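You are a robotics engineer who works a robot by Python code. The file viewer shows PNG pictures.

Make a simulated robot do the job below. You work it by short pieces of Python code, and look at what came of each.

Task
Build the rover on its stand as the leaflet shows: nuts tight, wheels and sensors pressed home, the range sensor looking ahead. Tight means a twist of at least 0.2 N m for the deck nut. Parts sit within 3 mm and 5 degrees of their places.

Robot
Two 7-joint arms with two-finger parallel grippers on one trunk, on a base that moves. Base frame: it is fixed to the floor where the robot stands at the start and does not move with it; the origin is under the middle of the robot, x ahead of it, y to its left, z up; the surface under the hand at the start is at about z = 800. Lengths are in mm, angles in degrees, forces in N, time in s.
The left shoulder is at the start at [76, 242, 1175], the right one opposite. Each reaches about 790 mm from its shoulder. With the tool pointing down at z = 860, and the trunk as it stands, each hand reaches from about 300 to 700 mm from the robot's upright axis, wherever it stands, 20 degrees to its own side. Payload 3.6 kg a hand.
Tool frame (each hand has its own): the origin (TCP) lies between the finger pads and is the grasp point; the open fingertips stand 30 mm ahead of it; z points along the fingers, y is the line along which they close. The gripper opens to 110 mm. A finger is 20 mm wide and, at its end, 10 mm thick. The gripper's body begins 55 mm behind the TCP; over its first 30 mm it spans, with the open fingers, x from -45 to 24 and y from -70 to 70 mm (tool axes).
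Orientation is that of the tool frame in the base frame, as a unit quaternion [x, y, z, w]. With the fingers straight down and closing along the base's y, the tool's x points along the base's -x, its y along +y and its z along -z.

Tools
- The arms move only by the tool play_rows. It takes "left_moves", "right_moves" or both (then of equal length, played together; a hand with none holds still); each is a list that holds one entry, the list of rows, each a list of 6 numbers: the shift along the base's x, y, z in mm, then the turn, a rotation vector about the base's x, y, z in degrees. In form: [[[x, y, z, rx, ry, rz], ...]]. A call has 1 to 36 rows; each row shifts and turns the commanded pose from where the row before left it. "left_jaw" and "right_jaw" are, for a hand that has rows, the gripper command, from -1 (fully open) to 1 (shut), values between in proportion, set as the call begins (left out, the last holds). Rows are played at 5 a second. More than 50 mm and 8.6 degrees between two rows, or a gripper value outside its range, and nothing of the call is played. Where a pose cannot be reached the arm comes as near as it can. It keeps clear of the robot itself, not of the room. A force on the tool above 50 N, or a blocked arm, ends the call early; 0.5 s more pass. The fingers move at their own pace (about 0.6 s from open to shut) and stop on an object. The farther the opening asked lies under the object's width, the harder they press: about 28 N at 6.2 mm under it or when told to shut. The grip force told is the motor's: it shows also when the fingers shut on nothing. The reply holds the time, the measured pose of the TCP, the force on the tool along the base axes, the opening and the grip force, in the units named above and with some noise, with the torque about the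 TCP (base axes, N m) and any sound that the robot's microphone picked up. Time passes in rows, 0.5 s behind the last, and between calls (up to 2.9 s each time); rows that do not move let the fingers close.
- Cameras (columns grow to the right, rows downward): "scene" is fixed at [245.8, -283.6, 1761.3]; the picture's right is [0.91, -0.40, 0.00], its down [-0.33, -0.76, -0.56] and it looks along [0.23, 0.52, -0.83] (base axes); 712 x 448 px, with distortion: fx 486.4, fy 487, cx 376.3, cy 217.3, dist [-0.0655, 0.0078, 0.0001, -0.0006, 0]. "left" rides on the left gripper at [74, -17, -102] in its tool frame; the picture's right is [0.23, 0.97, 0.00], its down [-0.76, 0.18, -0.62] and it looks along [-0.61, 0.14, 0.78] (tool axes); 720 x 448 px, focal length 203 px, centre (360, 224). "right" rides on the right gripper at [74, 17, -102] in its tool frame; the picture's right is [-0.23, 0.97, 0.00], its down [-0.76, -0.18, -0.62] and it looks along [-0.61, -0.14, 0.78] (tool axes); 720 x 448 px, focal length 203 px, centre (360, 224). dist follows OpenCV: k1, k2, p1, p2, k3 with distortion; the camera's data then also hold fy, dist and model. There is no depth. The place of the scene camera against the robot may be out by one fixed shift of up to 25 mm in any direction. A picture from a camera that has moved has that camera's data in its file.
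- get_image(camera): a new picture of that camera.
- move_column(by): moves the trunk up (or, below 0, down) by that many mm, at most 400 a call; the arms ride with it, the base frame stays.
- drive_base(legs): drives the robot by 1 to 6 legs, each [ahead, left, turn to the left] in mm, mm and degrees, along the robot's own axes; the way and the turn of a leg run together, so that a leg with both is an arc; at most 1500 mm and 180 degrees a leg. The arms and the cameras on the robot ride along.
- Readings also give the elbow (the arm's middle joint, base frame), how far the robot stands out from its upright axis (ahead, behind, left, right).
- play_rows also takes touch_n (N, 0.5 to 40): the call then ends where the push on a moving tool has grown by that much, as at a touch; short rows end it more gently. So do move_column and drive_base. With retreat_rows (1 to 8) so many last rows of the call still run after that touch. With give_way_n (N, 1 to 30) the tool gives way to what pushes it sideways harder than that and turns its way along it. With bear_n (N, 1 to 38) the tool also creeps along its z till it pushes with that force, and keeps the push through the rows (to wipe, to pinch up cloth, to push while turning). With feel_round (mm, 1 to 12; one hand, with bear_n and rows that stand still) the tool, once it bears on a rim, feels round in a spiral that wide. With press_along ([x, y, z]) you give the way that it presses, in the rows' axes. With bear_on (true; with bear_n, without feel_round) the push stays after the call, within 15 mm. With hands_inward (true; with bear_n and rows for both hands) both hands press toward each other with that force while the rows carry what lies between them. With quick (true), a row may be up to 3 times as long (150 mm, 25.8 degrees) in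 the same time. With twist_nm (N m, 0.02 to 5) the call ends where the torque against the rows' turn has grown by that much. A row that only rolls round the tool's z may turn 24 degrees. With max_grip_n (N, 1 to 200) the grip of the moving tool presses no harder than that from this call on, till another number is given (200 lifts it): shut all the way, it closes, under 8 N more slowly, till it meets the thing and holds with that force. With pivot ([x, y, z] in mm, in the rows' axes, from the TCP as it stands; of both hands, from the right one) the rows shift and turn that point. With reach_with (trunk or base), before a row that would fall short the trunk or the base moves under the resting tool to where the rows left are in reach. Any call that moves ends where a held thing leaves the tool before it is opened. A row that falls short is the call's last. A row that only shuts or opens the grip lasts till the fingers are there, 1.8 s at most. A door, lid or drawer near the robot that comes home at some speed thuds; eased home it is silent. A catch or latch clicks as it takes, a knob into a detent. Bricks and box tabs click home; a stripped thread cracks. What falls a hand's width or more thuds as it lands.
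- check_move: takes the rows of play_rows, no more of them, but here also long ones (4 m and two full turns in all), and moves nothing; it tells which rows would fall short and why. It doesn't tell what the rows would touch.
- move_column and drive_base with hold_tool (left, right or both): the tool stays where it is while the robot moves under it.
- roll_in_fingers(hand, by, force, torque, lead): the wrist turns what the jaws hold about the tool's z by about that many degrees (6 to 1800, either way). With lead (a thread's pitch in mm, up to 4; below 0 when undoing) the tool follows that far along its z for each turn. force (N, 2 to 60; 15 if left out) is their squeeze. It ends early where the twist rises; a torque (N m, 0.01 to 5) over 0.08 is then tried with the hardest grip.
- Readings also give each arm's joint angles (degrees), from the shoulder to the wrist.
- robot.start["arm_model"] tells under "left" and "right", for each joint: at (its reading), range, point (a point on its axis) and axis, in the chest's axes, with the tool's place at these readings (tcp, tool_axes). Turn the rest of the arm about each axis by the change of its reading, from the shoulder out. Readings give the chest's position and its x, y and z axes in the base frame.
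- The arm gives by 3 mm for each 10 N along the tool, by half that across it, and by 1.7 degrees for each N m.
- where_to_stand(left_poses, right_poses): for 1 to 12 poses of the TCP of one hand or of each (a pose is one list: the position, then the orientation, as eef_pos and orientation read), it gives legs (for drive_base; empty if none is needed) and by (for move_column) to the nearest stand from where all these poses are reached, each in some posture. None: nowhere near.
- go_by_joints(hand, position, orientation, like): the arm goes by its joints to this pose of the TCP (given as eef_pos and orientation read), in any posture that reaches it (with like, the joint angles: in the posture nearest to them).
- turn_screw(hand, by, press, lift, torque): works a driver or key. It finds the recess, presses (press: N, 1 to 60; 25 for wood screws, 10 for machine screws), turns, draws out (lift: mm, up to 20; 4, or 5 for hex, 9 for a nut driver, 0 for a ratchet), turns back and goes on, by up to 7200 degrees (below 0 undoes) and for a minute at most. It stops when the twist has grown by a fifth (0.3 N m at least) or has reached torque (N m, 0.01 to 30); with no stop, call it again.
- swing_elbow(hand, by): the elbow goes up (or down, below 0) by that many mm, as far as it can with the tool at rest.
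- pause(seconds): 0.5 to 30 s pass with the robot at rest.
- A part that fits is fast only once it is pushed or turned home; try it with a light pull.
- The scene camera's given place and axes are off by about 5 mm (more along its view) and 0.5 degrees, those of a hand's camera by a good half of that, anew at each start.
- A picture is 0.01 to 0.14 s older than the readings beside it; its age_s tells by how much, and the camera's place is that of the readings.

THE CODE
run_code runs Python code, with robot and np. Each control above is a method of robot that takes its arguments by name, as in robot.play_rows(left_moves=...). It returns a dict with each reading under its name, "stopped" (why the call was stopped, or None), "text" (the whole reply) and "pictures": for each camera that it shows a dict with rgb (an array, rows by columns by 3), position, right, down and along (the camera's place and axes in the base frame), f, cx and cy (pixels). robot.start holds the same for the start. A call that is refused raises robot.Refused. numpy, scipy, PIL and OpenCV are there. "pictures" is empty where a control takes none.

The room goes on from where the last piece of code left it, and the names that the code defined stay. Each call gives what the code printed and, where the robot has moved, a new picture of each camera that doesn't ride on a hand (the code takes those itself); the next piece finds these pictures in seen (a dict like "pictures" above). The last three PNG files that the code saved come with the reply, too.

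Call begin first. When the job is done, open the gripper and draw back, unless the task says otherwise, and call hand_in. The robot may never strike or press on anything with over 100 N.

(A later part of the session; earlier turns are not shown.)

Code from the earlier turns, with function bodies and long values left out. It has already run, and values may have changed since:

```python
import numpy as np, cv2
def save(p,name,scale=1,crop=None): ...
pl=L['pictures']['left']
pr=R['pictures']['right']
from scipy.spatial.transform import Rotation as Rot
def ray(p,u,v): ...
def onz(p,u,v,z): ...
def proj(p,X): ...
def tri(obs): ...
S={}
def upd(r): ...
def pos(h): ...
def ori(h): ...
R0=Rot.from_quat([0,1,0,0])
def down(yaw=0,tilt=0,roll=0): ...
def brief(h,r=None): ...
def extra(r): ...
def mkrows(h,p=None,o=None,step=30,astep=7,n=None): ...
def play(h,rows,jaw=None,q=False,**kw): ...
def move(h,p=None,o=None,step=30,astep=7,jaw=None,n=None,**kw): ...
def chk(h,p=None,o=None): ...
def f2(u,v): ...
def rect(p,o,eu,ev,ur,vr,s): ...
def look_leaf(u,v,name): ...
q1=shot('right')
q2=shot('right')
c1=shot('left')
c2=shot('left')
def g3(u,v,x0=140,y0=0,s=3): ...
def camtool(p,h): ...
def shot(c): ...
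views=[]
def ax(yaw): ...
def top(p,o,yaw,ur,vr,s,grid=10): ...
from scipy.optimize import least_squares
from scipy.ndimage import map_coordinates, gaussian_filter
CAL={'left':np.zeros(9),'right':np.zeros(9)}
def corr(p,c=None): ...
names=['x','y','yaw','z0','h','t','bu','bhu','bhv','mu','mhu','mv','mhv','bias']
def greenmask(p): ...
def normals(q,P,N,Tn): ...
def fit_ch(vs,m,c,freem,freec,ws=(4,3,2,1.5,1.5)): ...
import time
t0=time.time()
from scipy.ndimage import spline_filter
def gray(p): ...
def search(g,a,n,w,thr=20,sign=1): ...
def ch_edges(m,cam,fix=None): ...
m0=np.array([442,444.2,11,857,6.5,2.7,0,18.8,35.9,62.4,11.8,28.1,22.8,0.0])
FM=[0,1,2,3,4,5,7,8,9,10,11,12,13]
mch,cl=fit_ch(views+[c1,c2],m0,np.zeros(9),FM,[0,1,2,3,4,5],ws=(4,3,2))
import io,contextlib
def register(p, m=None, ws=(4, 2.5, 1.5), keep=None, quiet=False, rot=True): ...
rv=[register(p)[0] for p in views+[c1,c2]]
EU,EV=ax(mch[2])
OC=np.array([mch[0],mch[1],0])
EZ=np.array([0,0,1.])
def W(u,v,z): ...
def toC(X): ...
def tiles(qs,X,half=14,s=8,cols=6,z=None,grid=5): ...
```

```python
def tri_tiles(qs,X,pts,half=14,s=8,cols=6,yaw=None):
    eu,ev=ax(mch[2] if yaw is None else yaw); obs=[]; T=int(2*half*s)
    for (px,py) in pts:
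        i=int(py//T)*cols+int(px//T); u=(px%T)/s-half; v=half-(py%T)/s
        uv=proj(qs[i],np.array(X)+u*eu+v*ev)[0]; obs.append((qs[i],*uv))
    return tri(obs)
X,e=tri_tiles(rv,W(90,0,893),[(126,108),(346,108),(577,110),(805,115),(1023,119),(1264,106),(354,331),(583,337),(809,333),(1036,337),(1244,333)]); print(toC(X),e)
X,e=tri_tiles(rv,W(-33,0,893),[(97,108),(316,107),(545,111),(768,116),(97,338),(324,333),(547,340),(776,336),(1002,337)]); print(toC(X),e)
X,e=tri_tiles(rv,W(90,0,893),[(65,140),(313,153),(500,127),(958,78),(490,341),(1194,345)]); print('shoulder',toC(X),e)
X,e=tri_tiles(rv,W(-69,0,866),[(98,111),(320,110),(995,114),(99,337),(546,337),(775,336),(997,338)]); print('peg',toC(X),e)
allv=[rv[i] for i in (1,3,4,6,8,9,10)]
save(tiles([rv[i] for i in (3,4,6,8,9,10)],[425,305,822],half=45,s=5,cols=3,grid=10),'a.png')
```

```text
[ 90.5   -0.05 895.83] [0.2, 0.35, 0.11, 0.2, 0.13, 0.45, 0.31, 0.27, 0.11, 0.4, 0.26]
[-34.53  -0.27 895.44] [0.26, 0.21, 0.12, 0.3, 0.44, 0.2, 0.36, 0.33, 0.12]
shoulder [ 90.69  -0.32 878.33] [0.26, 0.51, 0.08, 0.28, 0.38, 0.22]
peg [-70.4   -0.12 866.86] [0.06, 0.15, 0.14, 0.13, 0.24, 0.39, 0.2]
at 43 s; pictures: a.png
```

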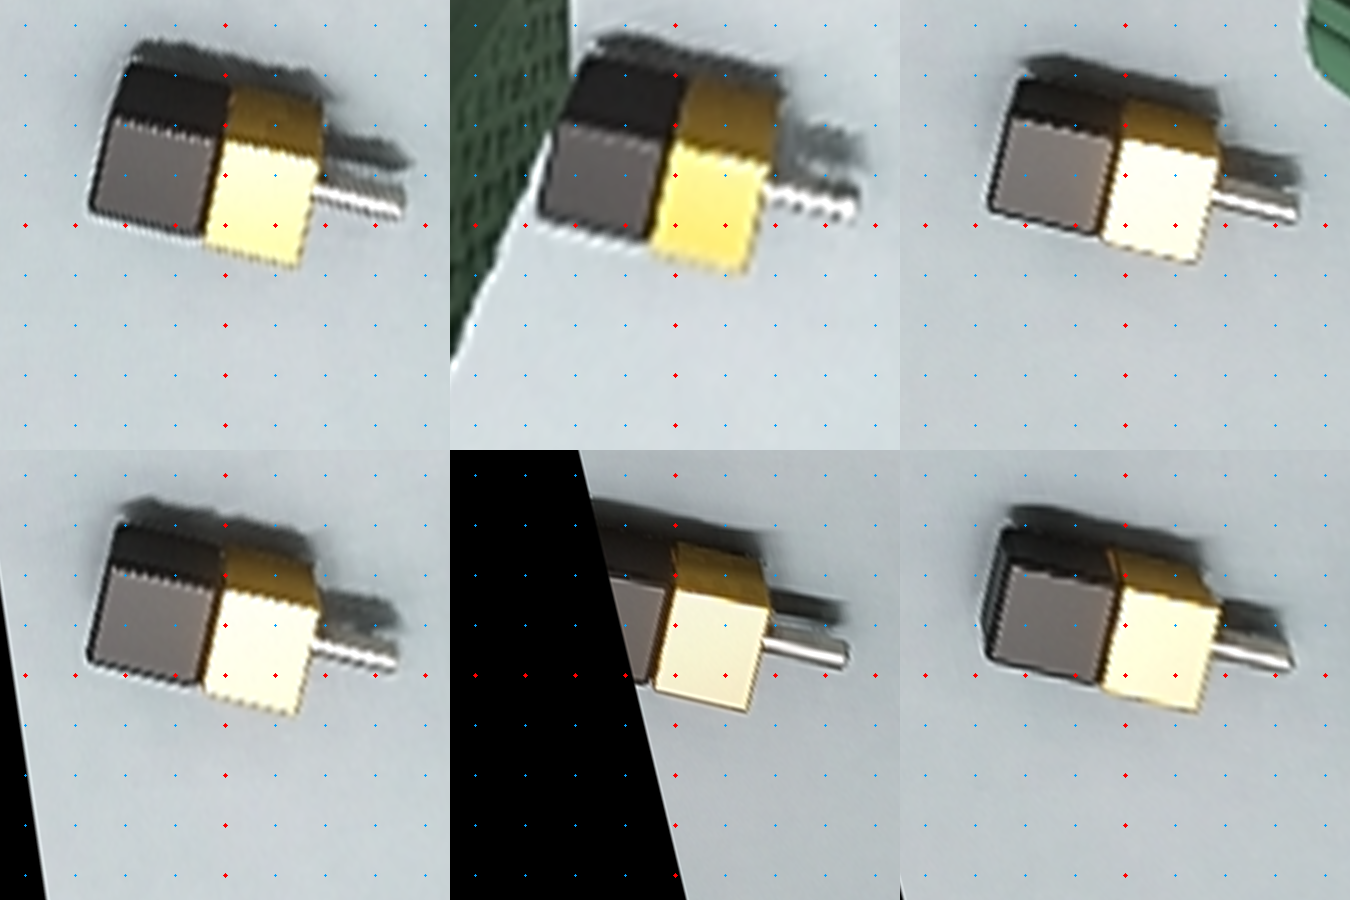

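```python
def J(w): return float(np.clip(1-w/55,-1,1))
def goto(h,p,o,tol=0.5,jaw=None,it=2,**kw):
    r=move(h,p,o,jaw=jaw,q=True,**kw)
    for i in range(it):
        if r['stopped']: break
        if np.linalg.norm(pos(h)-p)>tol or (o*ori(h).inv()).magnitude()>np.radians(0.3):
            r=move(h,p,o,q=True,n=1,**{k:v for k,v in kw.items() if k not in('n',)})
    brief(h); return r
_extra=extra
def extra(r):
    ks=('t:','left_','right_','trunk travel','robot x','stands out','chest ','left joints allow','right joints allow')
    for l in r['text'].split('\n'):
        if l.strip() and not l.startswith(ks): print('   >',l)
def cshot(h,wait=True):
    if wait: upd(robot.pause(seconds=0.5))
    return corr(shot(h))
move('left',[440,380,960],down(0))
goto('left',[425,311,885],down(0),jaw=J(50))
a1=cshot('left')
save(a1,'a.png',3,(140,0,600,300))
save(top(a1,[420,311,821.5],0,(-50,50),(-40,40),10),'b.png')
```

```text
left t 44.5 pos [438.5 379.1 958.5] yaw/tilt/roll [-0.23 -0.12  0.34] F [0.5, -0.1, 0.3] T [0.01, 0.0, 0.03] w 110.0 g 0.1 stop None
left t 46.7 pos [425.6 310.5 884.9] yaw/tilt/roll [-0.11  0.11 -0.23] F [-0.6, 0.2, 0.0] T [0.02, -0.02, 0.01] w 49.8 g 0.1 stop None
at 47 s; pictures: scene, a.png, b.png
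```

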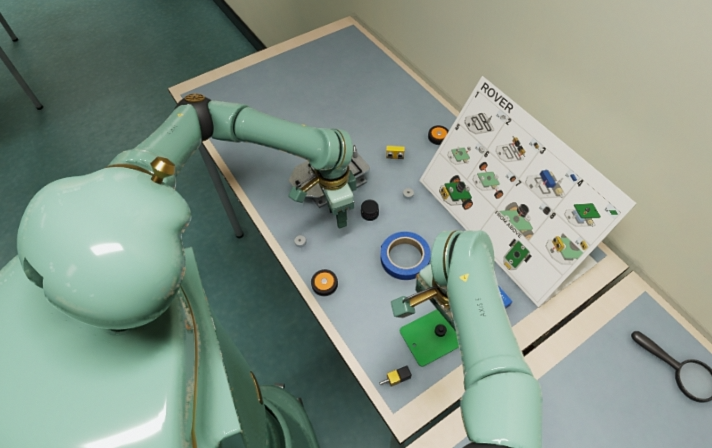

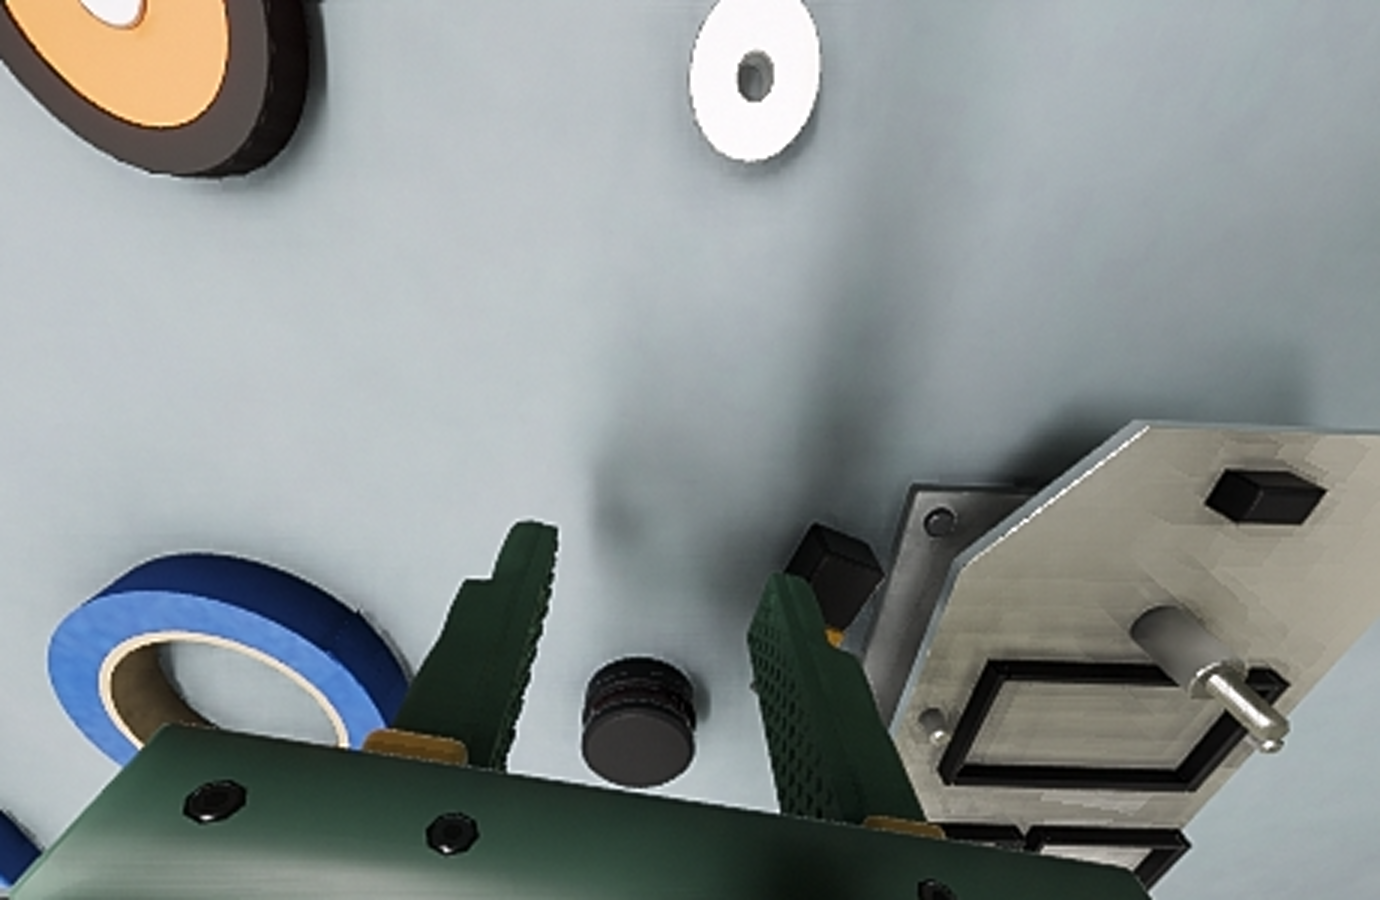

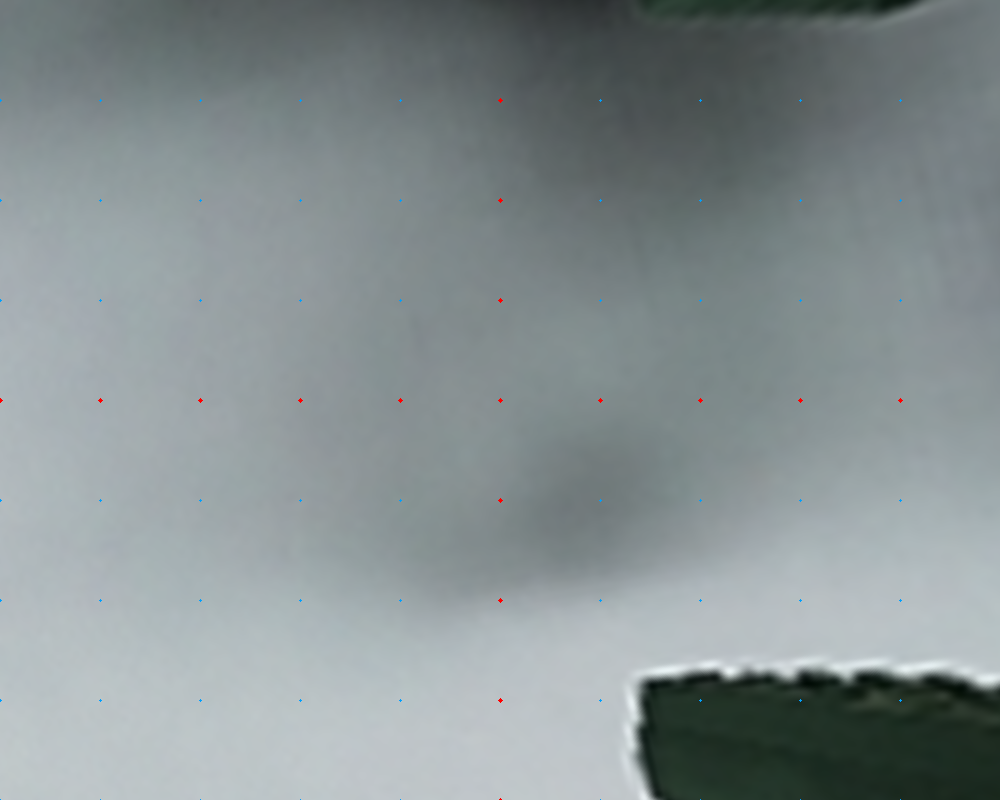

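```python
goto('left',[450,330,950],down(0),jaw=J(110))
a2=cshot('left')
save(a2,'a.png',3,(140,0,600,300))
save(top(a2,[440,350,821.5],0,(-70,70),(-60,60),7),'b.png')
sc=shot('scene'); save(sc,'c.png',4,(260,120,520,320))
```

```text
left t 49.7 pos [449.9 329.9 950.3] yaw/tilt/roll [-0.11  0.23  0.11] F [-0.7, -0.7, 0.2] T [0.01, -0.01, 0.0] w 110.1 g 0.1 stop None
at 50 s; pictures: scene, a.png, b.png, c.png
```

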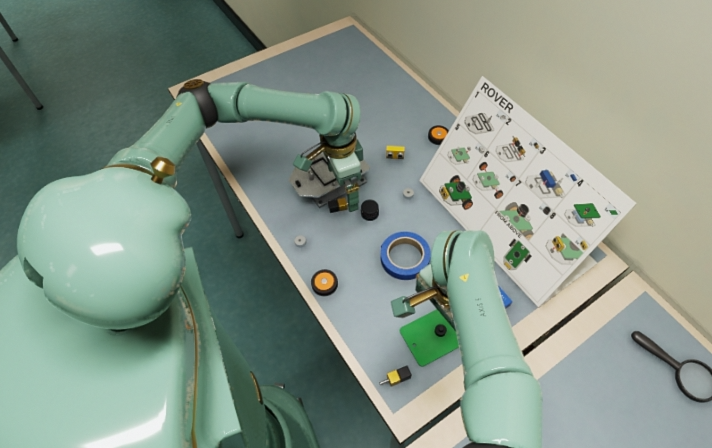

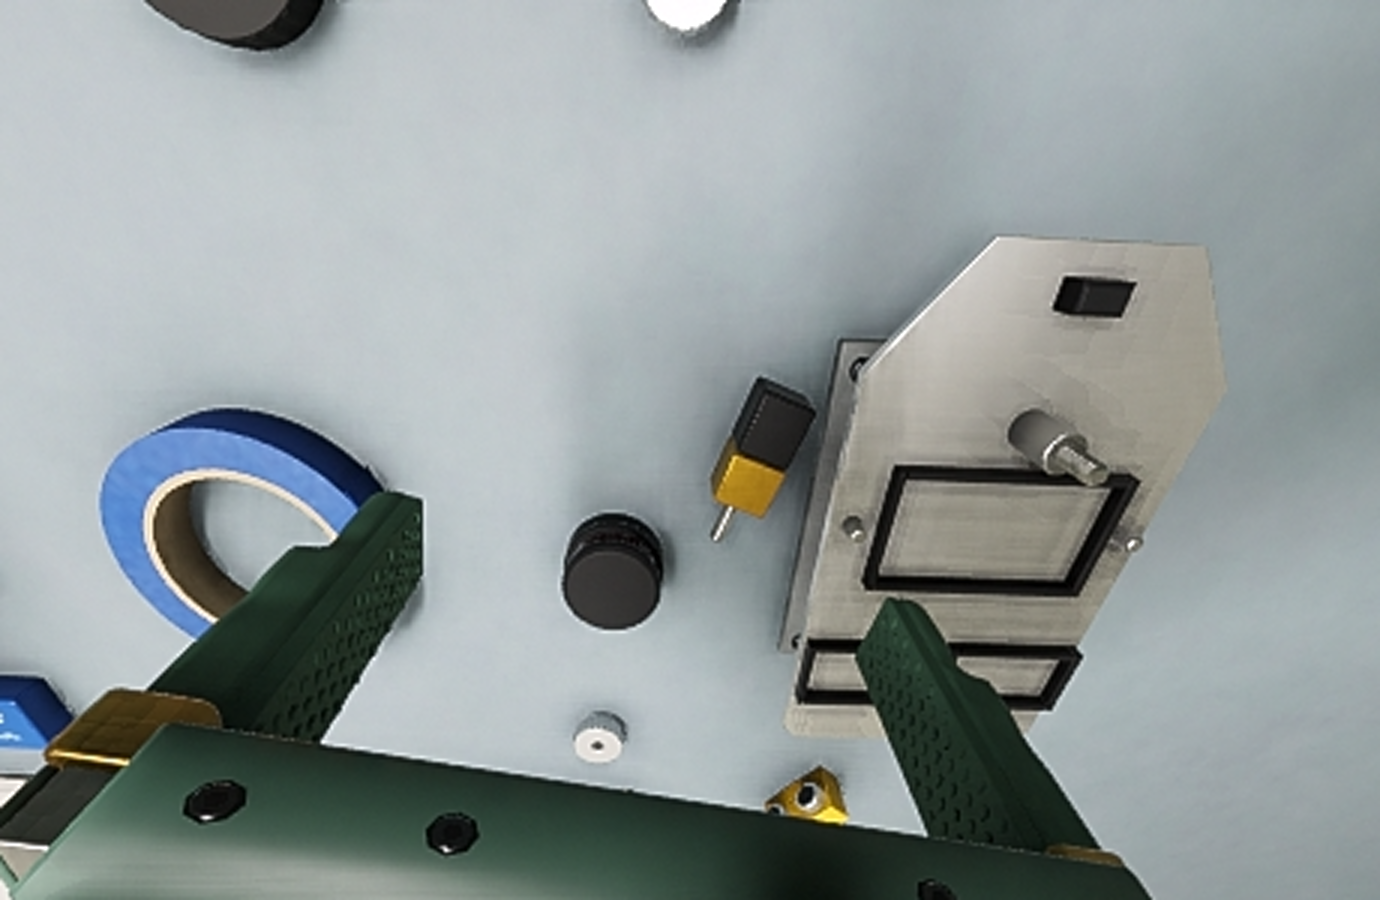

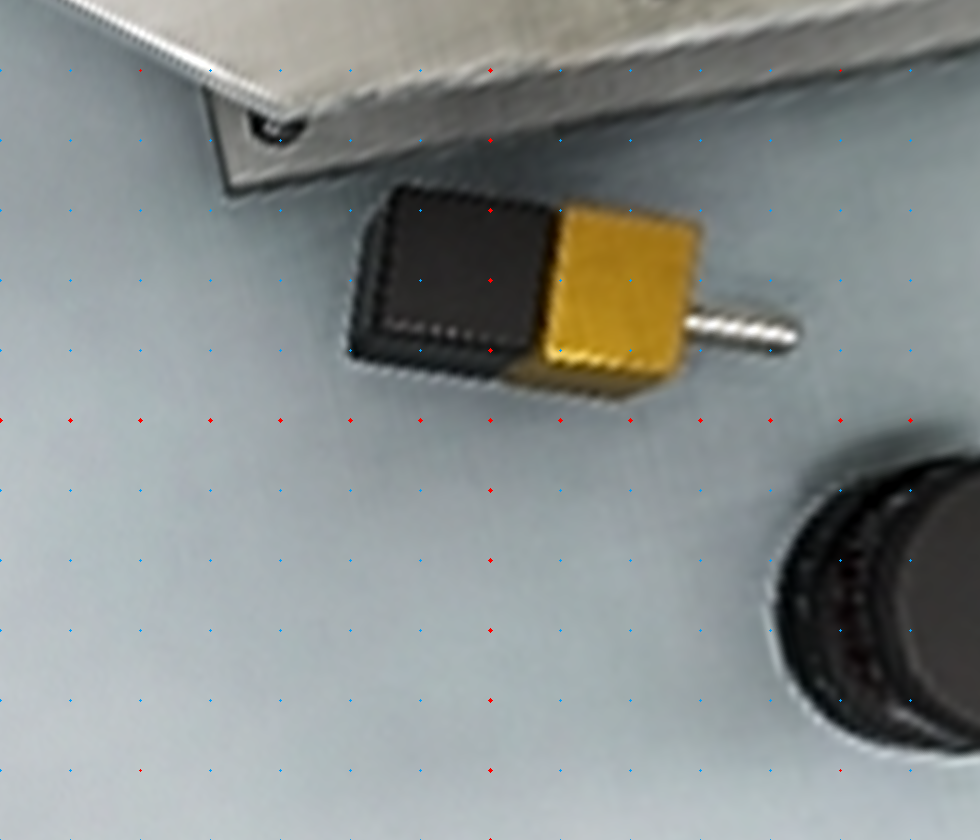

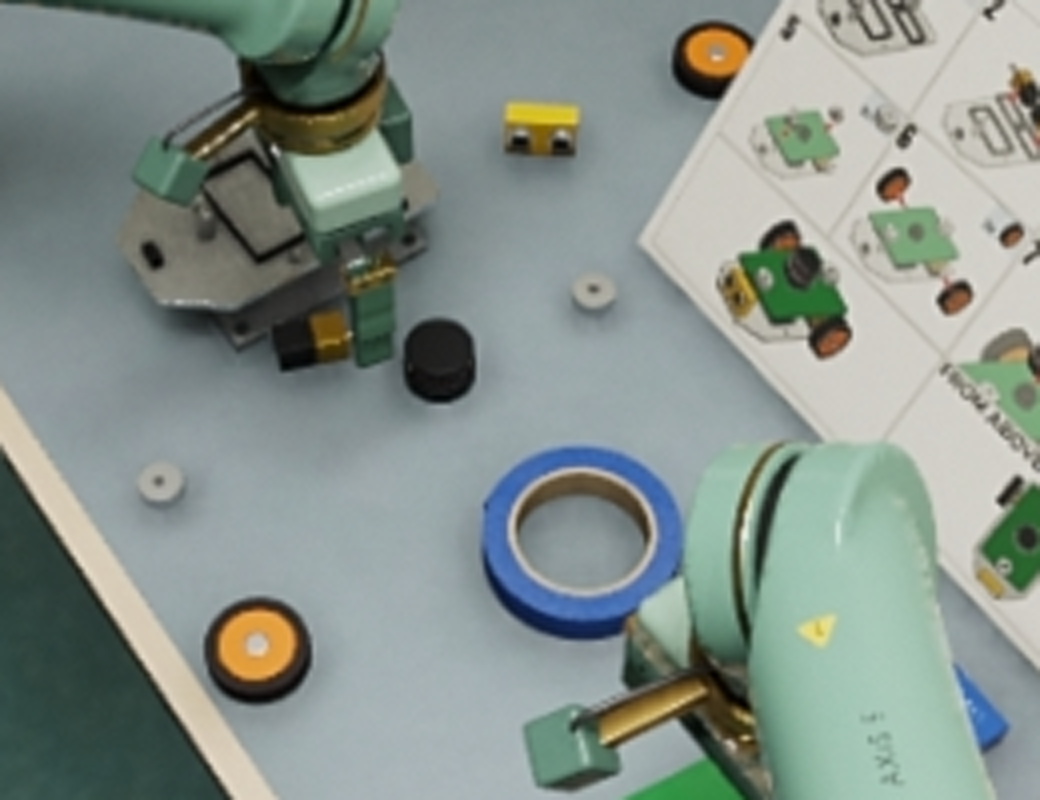

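```python
goto('left',[420,290,845],down(0),jaw=1)
b0=cshot('left')
r=play('left',[[0,0,-1,0,0,0]]*22,touch_n=3)
print(r['text'].split('\n')[0])
upd(robot.pause(seconds=0.5)); brief('left')
b1=cshot('left')
move('left',pos('left')+[0,0,60])
def tproj(q,X): return proj(q,q['tcp']+q['rot'].apply(np.array(X,float)))
def crop(q,c,half,s,polys=[],pts=[]):
    x0=int(c[0]-half[0]);y0=int(c[1]-half[1])
    M=np.array([[s,0,-x0*s],[0,s,-y0*s]],float)
    im=cv2.warpAffine(q['rgb'],M,(int(2*half[0]*s),int(2*half[1]*s)),flags=cv2.INTER_CUBIC)
    for pl_,col in polys:
        cv2.polylines(im,[(((np.array(pl_)-[x0,y0])*s)*16).round().astype(np.int32)],False,col,1,cv2.LINE_AA,4)
    for pt,col in pts:
        cv2.circle(im,tuple(int(t) for t in((np.array(pt)-[x0,y0])*s).round()),2,col,-1)
    return im
def bright(q,g=0.55):
    q=dict(q); q['rgb']=(255*(q['rgb']/255.)**g).astype(np.uint8); return q
im=crop(bright(b0),(360,225),(70,60),8,[(tproj(b0,[[10,-10,10],[10,-10,30],[10,10,30],[10,10,10]]),(255,0,0)),(tproj(b0,[[10,0,30],[10,0,-30]]),(255,255,0))])
save(im,'a.png')
```

```text
left t 52.7 pos [420.8 290.7 846. ] yaw/tilt/roll [ 0.46 -0.34 -0.23] F [0.0, 0.0, -0.9] T [0.01, 0.01, -0.01] w 0.0 g 21.8 stop None
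   > stopped in row 19 (left hand): the force on the tool changed by as much as was asked; the commanded pose now lies on the row's line, as far along as the tool got
left t 57.6 pos [420.1 290.7 830.6] yaw/tilt/roll [ 0.46 -0.34 -0.23] F [-0.9, -0.1, 2.0] T [0.02, 0.01, -0.05] w 0.0 g 21.7 stop stopped in row 19 (left hand): the force on the tool changed by as much as was asked; the commanded pose now lies on the row's line, as far along as the tool got
t: 57.6
left t 58.1 pos [420.1 290.7 830.6] yaw/tilt/roll [ 0.46 -0.34 -0.23] F [-1.0, 0.2, 2.2] T [0.0, 0.02, -0.02] w 0.0 g 21.8 stop None
left t 59.4 pos [418.9 290.1 888.9] yaw/tilt/roll [ 0.46 -0.23 -0.23] F [-0.4, 0.4, 0.0] T [-0.03, 0.01, -0.01] w 0.0 g 21.8 stop None
at 59 s; pictures: scene, a.png
```

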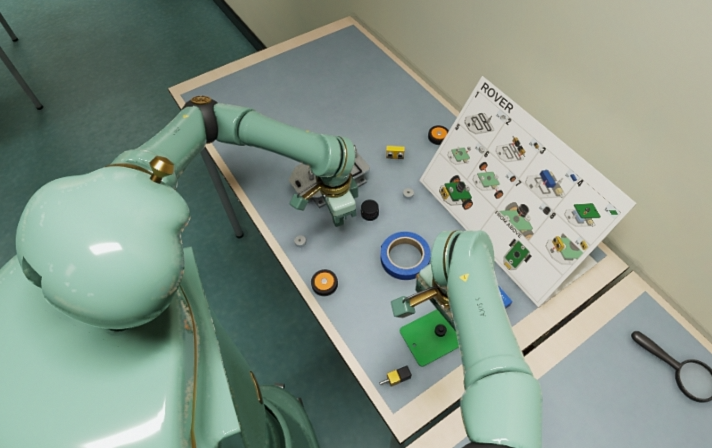

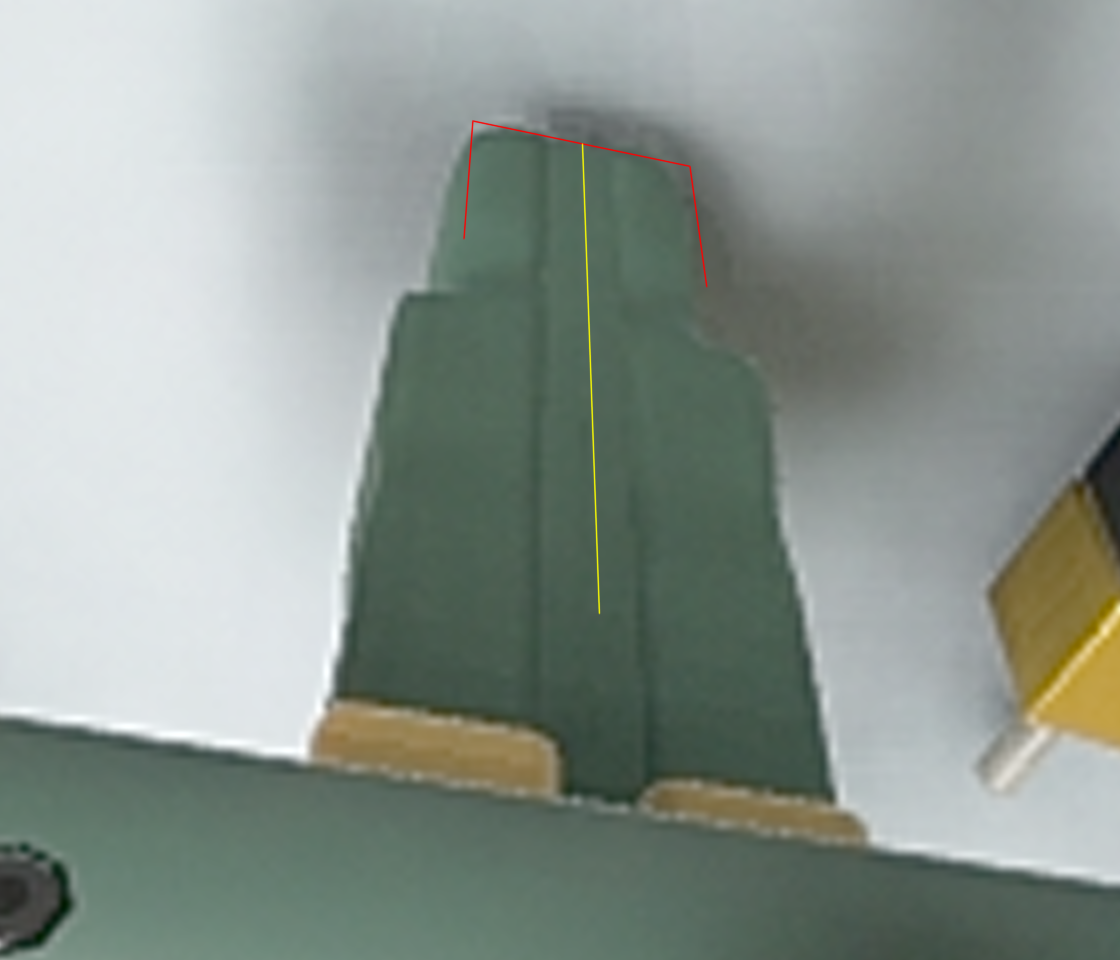

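```python
def tcp_for(tip,o,d=30): return np.array(tip,float)-o.apply([0,0,d])
og=down(83,20)
tg=tcp_for([457.2,367,807],og)
move('left',[430,310,930],down(20,0),jaw=J(78))
move('left',tg-og.apply([0,0,75]),og)
a3=cshot('left')
save(a3,'a.png',3,(140,0,600,300))
save(top(a3,[447,370,821.5],-7,(-60,70),(-40,40),8),'b.png')
```

```text
left t 60.3 pos [432.  310.4 930.5] yaw/tilt/roll [19.7  -0.11  0.02] F [0.0, 0.6, 0.0] T [0.0, 0.03, -0.02] w 78.0 g 0.2 stop None
left t 63.3 pos [452.7 331.2 905.3] yaw/tilt/roll [82.79 20.31  0.22] F [-0.6, 1.1, 0.1] T [0.0, 0.02, 0.02] w 78.0 g 0.0 stop None
at 64 s; pictures: scene, a.png, b.png
```

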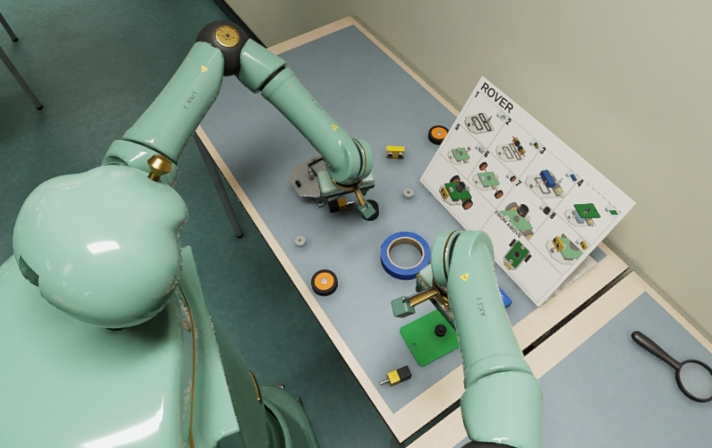

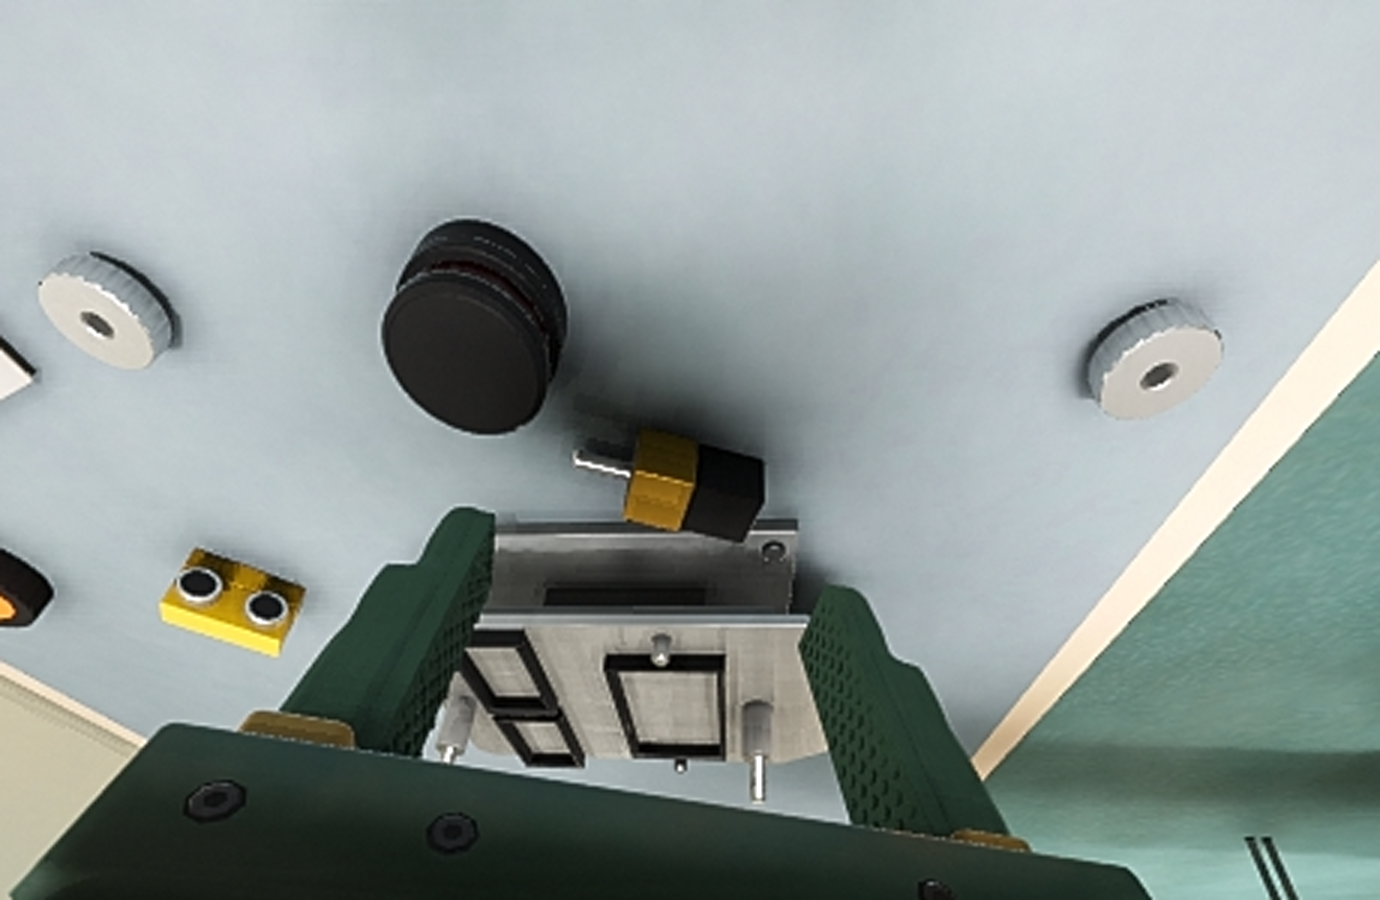

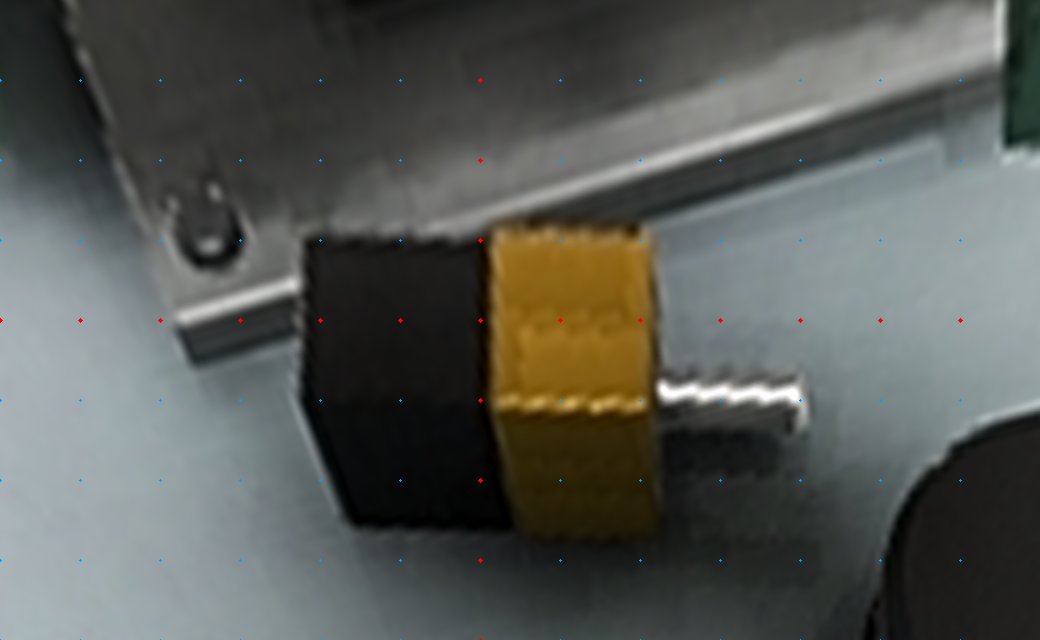

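```python
r=move('left',tg,og,step=6,touch_n=4)
if not r['stopped']:
    play('left',[[0]*6]*3,jaw=1,max_grip_n=10)
a4=cshot('left'); brief('left')
save(a4,'a.png',3,(140,0,600,300))
```

```text
left t 67.2 pos [454.5 356.6 833.7] yaw/tilt/roll [82.78 20.16 -0.12] F [0.2, 0.3, 0.2] T [0.01, 0.03, 0.02] w 78.0 g 0.1 stop None
left t 69.1 pos [454.9 356.3 833.8] yaw/tilt/roll [83.26 20.   -0.05] F [-0.3, -0.7, 0.8] T [0.02, -0.02, 0.0] w 63.2 g 8.3 stop None
left t 69.6 pos [454.8 356.3 833.8] yaw/tilt/roll [83.26 20.   -0.05] F [0.0, -0.8, 0.8] T [0.01, -0.02, -0.01] w 63.2 g 7.8 stop None
at 70 s; pictures: scene, a.png
```

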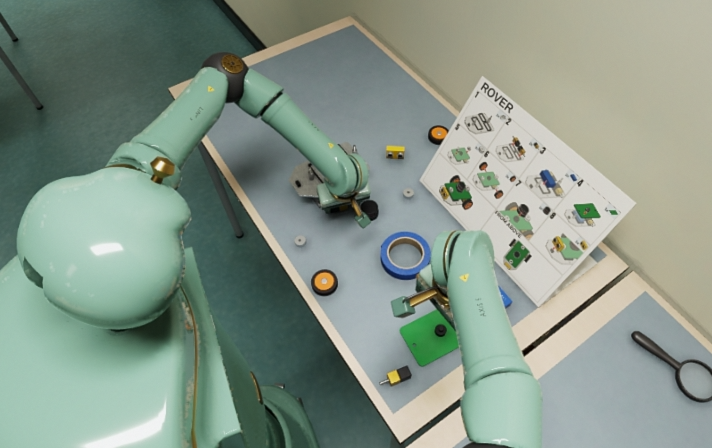

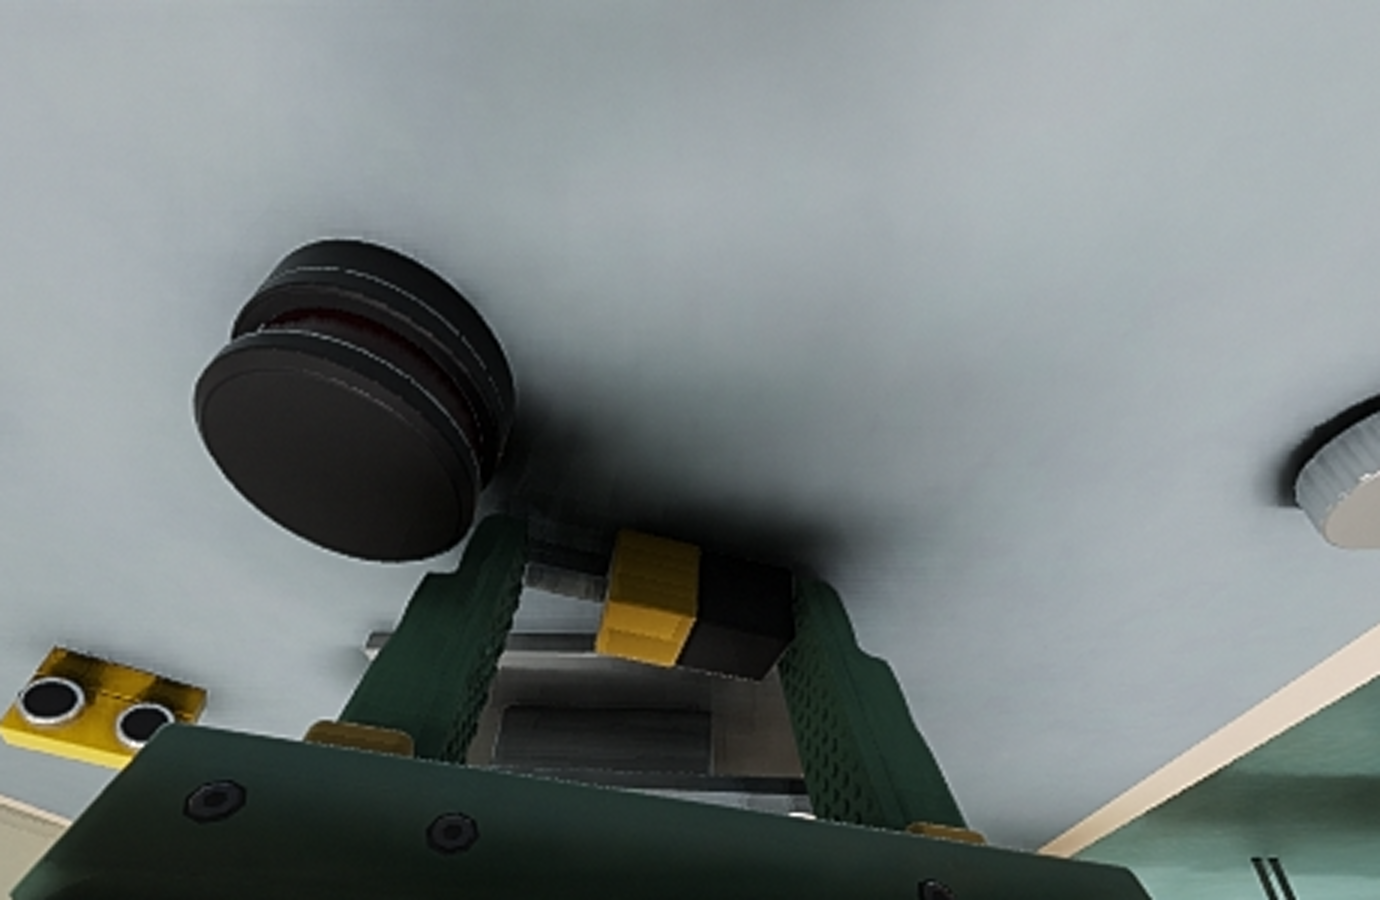

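```python
p0=pos('left')
move('left',p0+[-4,-14,30],og,step=8)
move('left',[432,285,864],og,step=15)
move('left',[432,285,840],og,step=8)
r=move('left',[432,285,831],og,step=1,touch_n=2)
play('left',[[0]*6]*2,jaw=J(78))
move('left',pos('left')-og.apply([0,0,55]),og)
move('left',[445,297,900],down(-7),jaw=J(50))
a5=cshot('left')
save(top(a5,[424,297,821.5],-7,(-50,60),(-40,40),9),'b.png')
```

```text
left t 71.2 pos [450.3 343.  864.5] yaw/tilt/roll [82.92 19.83  0.  ] F [0.1, 0.0, 0.2] T [0.02, -0.03, -0.01] w 63.2 g 8.2 stop None
   > left hand out of reach, approached as far as the arm can: row 2 (row 2: joint 3, 7 at its end (1 is at the shoulder); short by 8.0 mm and 0.0 degrees)
left t 72.1 pos [446.7 327.6 863. ] yaw/tilt/roll [82.69 19.74 -0.04] F [0.6, 0.1, -1.3] T [-0.03, 0.03, 0.0] w 63.2 g 8.1 stop None
   > left hand out of reach, approached as far as the arm can: row 2 (row 2: joint 3, 7 at its end (1 is at the shoulder); short by 9.0 mm and 1.0 degrees)
left t 72.8 pos [445.2 322.7 861.8] yaw/tilt/roll [82.39 19.45  0.73] F [-0.1, 0.0, -0.6] T [0.01, 0.01, 0.02] w 63.2 g 8.5 stop None
   > left hand out of reach, approached as far as the arm can: row 9 (row 9: joint 3, 7 at its end (1 is at the shoulder); short by 3.0 mm and 1.0 degrees)
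   > left hand out of reach, approached as far as the arm can: row 9 (row 9: joint 3, 7 at its end (1 is at the shoulder); short by 3.0 mm and 1.0 degrees)
left t 76.9 pos [445.4 313.4 852.1] yaw/tilt/roll [81.74 18.6   1.27] F [0.1, 0.1, -0.9] T [-0.02, -0.04, -0.01] w 63.2 g 8.6 stop None
left t 77.7 pos [445. 313. 852.] yaw/tilt/roll [81.74 18.6   1.27] F [-0.7, 0.0, -1.2] T [-0.01, 0.0, 0.0] w 78.1 g 0.2 stop None
   > left hand out of reach, approached as far as the arm can: row 1 (row 1: joint 3, 7 at its end (1 is at the shoulder); short by 10.0 mm and 1.0 degrees)
left t 78.4 pos [446.  308.  871.6] yaw/tilt/roll [81.74 18.6   1.27] F [-0.2, -0.4, -0.3] T [0.01, -0.04, 0.0] w 78.1 g 0.0 stop None
left t 81.9 pos [444.2 296.6 900. ] yaw/tilt/roll [-6.77  0.02 -0.34] F [0.6, 0.4, -0.8] T [-0.01, 0.01, -0.01] w 54.1 g 0.0 stop None
at 82 s; pictures: scene, b.png
```

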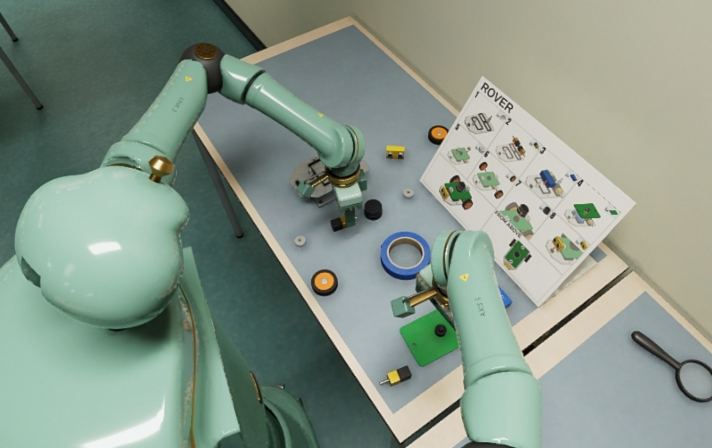

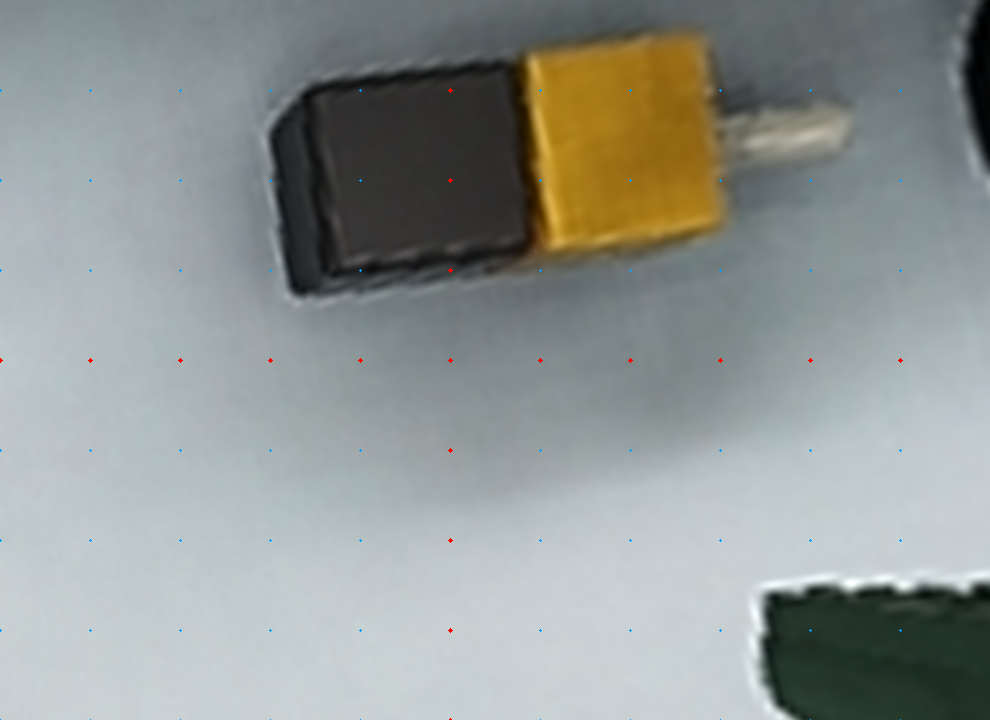

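```python
class Halt(Exception): pass
def play(h,rows,jaw=None,q=False,ok=False,check=True,**kw):
    if check and np.abs(np.array(rows)).sum()>0 and 'pivot' not in kw and 'reach_with' not in kw:
        rr=rows if len(rows)<=36 else [list(np.sum(rows[i:i+3],0)) for i in range(0,len(rows),3)]
        t=robot.check_move(**{h+'_moves':[[list(map(float,x)) for x in rr]]})['text']
        if 'every row is in reach' not in t: raise Halt(t)
    for i in range(0,len(rows),36):
        a={h+'_moves':[[list(map(float,x)) for x in rows[i:i+36]]]}
        if jaw is not None: a[h+'_jaw']=float(jaw)
        r=upd(robot.play_rows(**a,**kw))
        extra(r)
        if 'out of reach' in r['text']: brief(h); raise Halt('short')
        if r['stopped']:
            if not ok: brief(h); raise Halt(r['stopped'])
            break
    if not q: brief(h)
    return r
def brief(h,r=None):
    o=ori(h); e=(o*R0.inv()).as_euler('ZYX',degrees=True)
    print(h,'t',S['t'],'pos',pos(h),'ytr',np.array([e[0],-e[1],e[2]]),'F',S[h+'_contact_force'],'T',S[h+'_wrist_torque'],'w',S[h+'_grip_width'],'g',S[h+'_grasp_force'],'STOP' if S.get('stopped') else '')
def jaws(h,w,n=3,**kw): return play(h,[[0]*6]*n,jaw=J(w),**kw)
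upd(robot.pause(seconds=0.5)); brief('left'); print(S['left_joint angles'])
goto('left',[462,319,905],down(0))
a6=cshot('left')
save(a6,'a.png',3,(140,0,600,300))
save(top(a6,[434,319,821.5],0,(-40,110),(-40,40),8),'b.png')
```

```text
left t 82.9 pos [443.  297.2 898.4] ytr [-6.77  0.02 -0.34] F [-0.5, 0.4, 0.8] T [0.03, -0.01, 0.03] w 49.7 g 0.0 
[105.2, 59.7, -114.6, 112.6, 109.8, -84.1, 70.5]
left t 84.6 pos [462.2 318.7 906.2] ytr [0.   0.11 0.  ] F [0.4, -0.2, 0.8] T [0.0, 0.0, 0.01] w 49.7 g 0.0
at 85 s; pictures: scene, a.png, b.png
```

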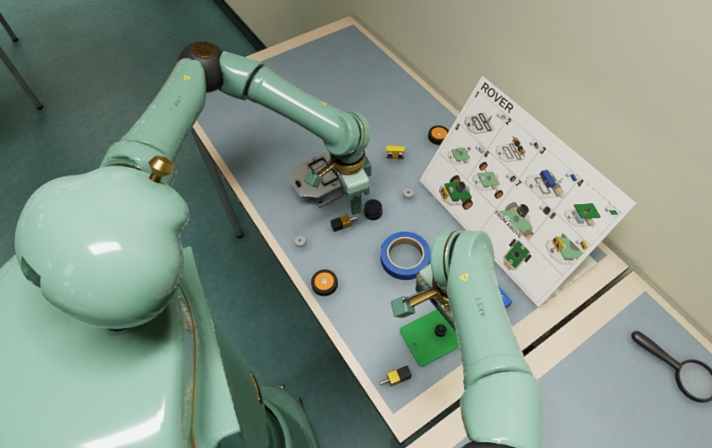

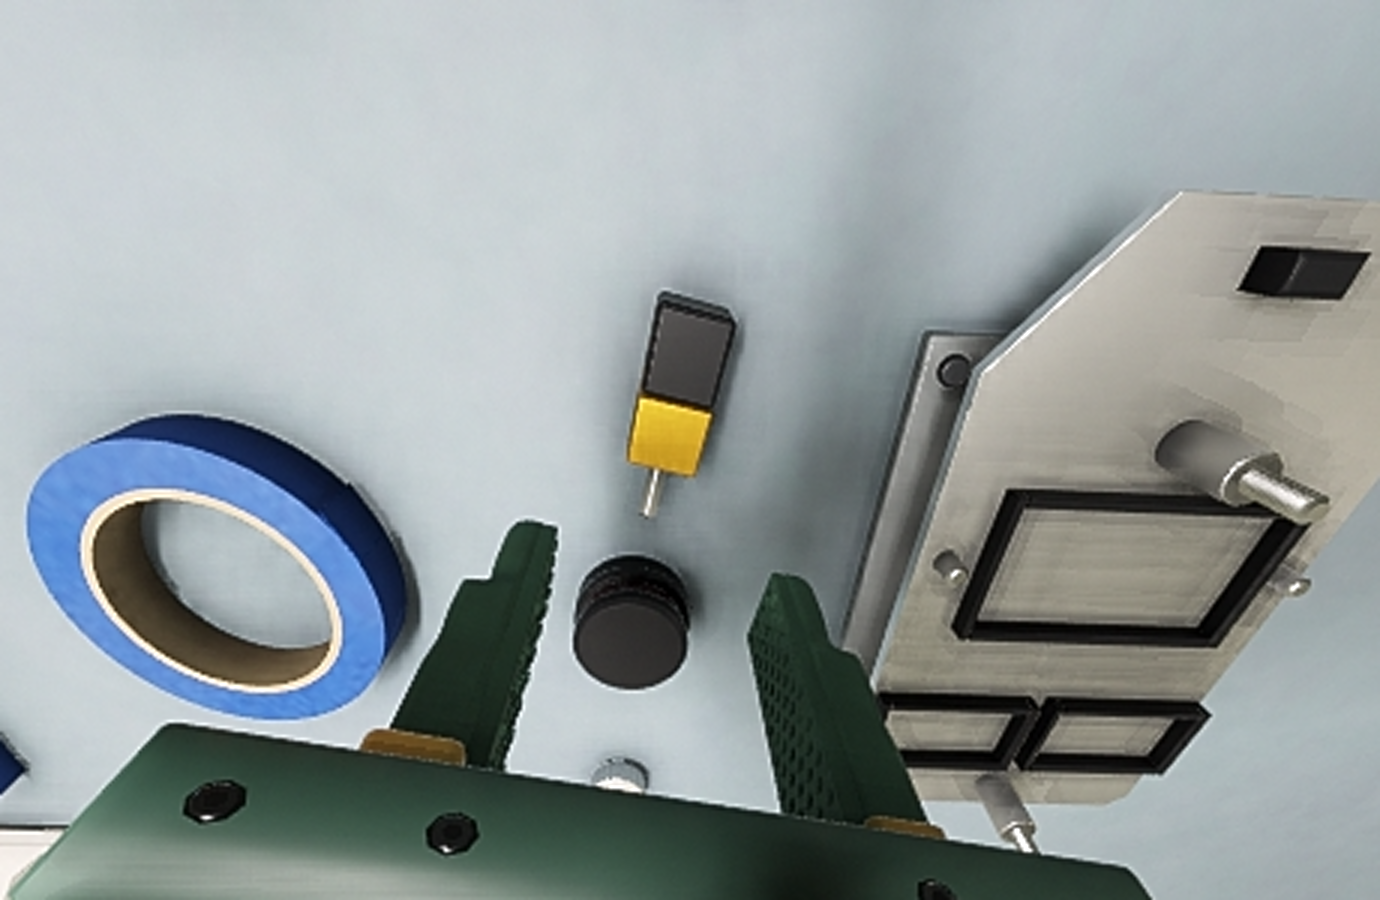

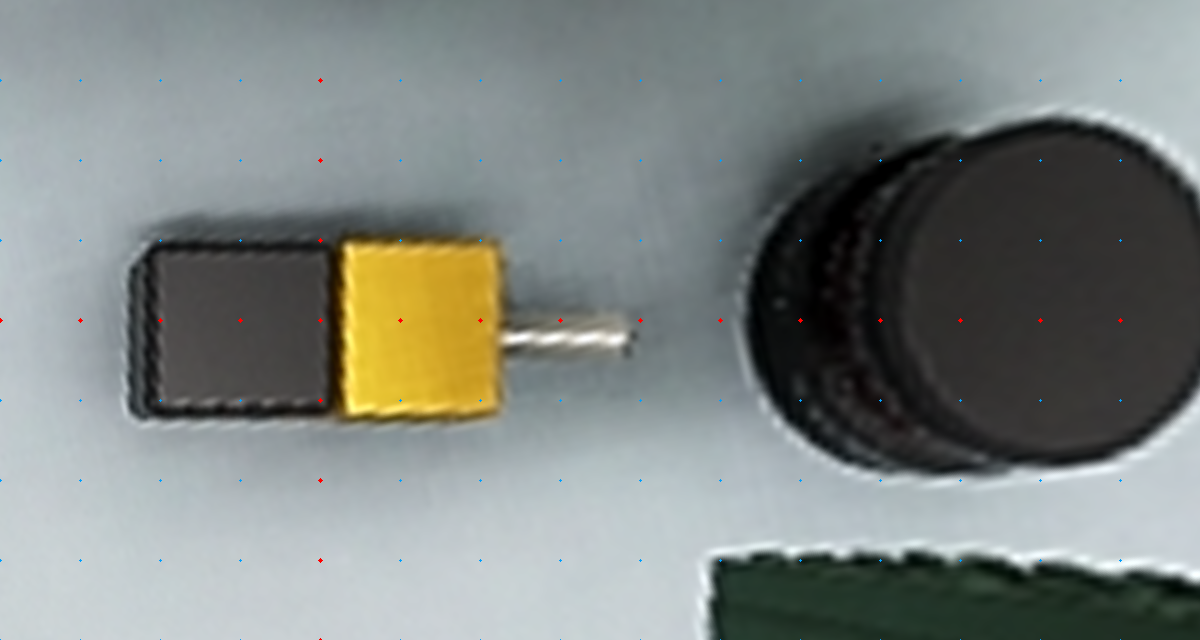

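```python
goto('left',[440.6,318,870],down(0.3),jaw=J(44))
move('left',[440.6,318,840.5],down(0.3),step=5,touch_n=4)
jaws('left',0,max_grip_n=20)
gA=cshot('left'); brief('left')
move('left',pos('left')+[0,0,100],step=15)
gA2=cshot('left')
save(gA2,'a.png',3,(140,0,600,300))
for yaw,v in((mch[2]+90,mch[11]+6),(mch[2]-90,-mch[11]-6)):
    r=robot.check_move(left_moves=[mkrows('left',W(mch[9],v,940),down(yaw))+[[0,0,-45,0,0,0]]]); print(yaw,r['text'])
```

```text
left t 86.7 pos [440.6 318.1 870.6] ytr [0.46 0.   0.23] F [-0.2, -0.1, -0.1] T [-0.01, 0.02, 0.01] w 44.3 g 0.1 
left t 88.6 pos [439.4 318.8 839.8] ytr [ 0.57 -0.35 -0.34] F [0.3, -0.4, 0.3] T [0.03, 0.0, -0.02] w 44.3 g 0.0 
left t 90.2 pos [439.9 318.9 839.9] ytr [ 0.11 -0.46 -0.23] F [0.0, 0.2, 0.5] T [0.01, -0.03, 0.04] w 21.6 g 16.3 
left t 90.7 pos [439.9 318.8 839.9] ytr [ 0.11 -0.46 -0.23] F [-0.2, 0.4, 0.7] T [0.02, -0.04, -0.01] w 21.6 g 17.0 
left t 92.5 pos [440.1 317.9 939.5] ytr [ 0.11 -0.46 -0.23] F [-0.7, 0.1, -0.2] T [0.0, 0.01, 0.03] w 21.6 g 17.4 
100.9315204739634 every row is in reach
-79.0684795260366 every row is in reach
at 93 s; pictures: scene, a.png
```

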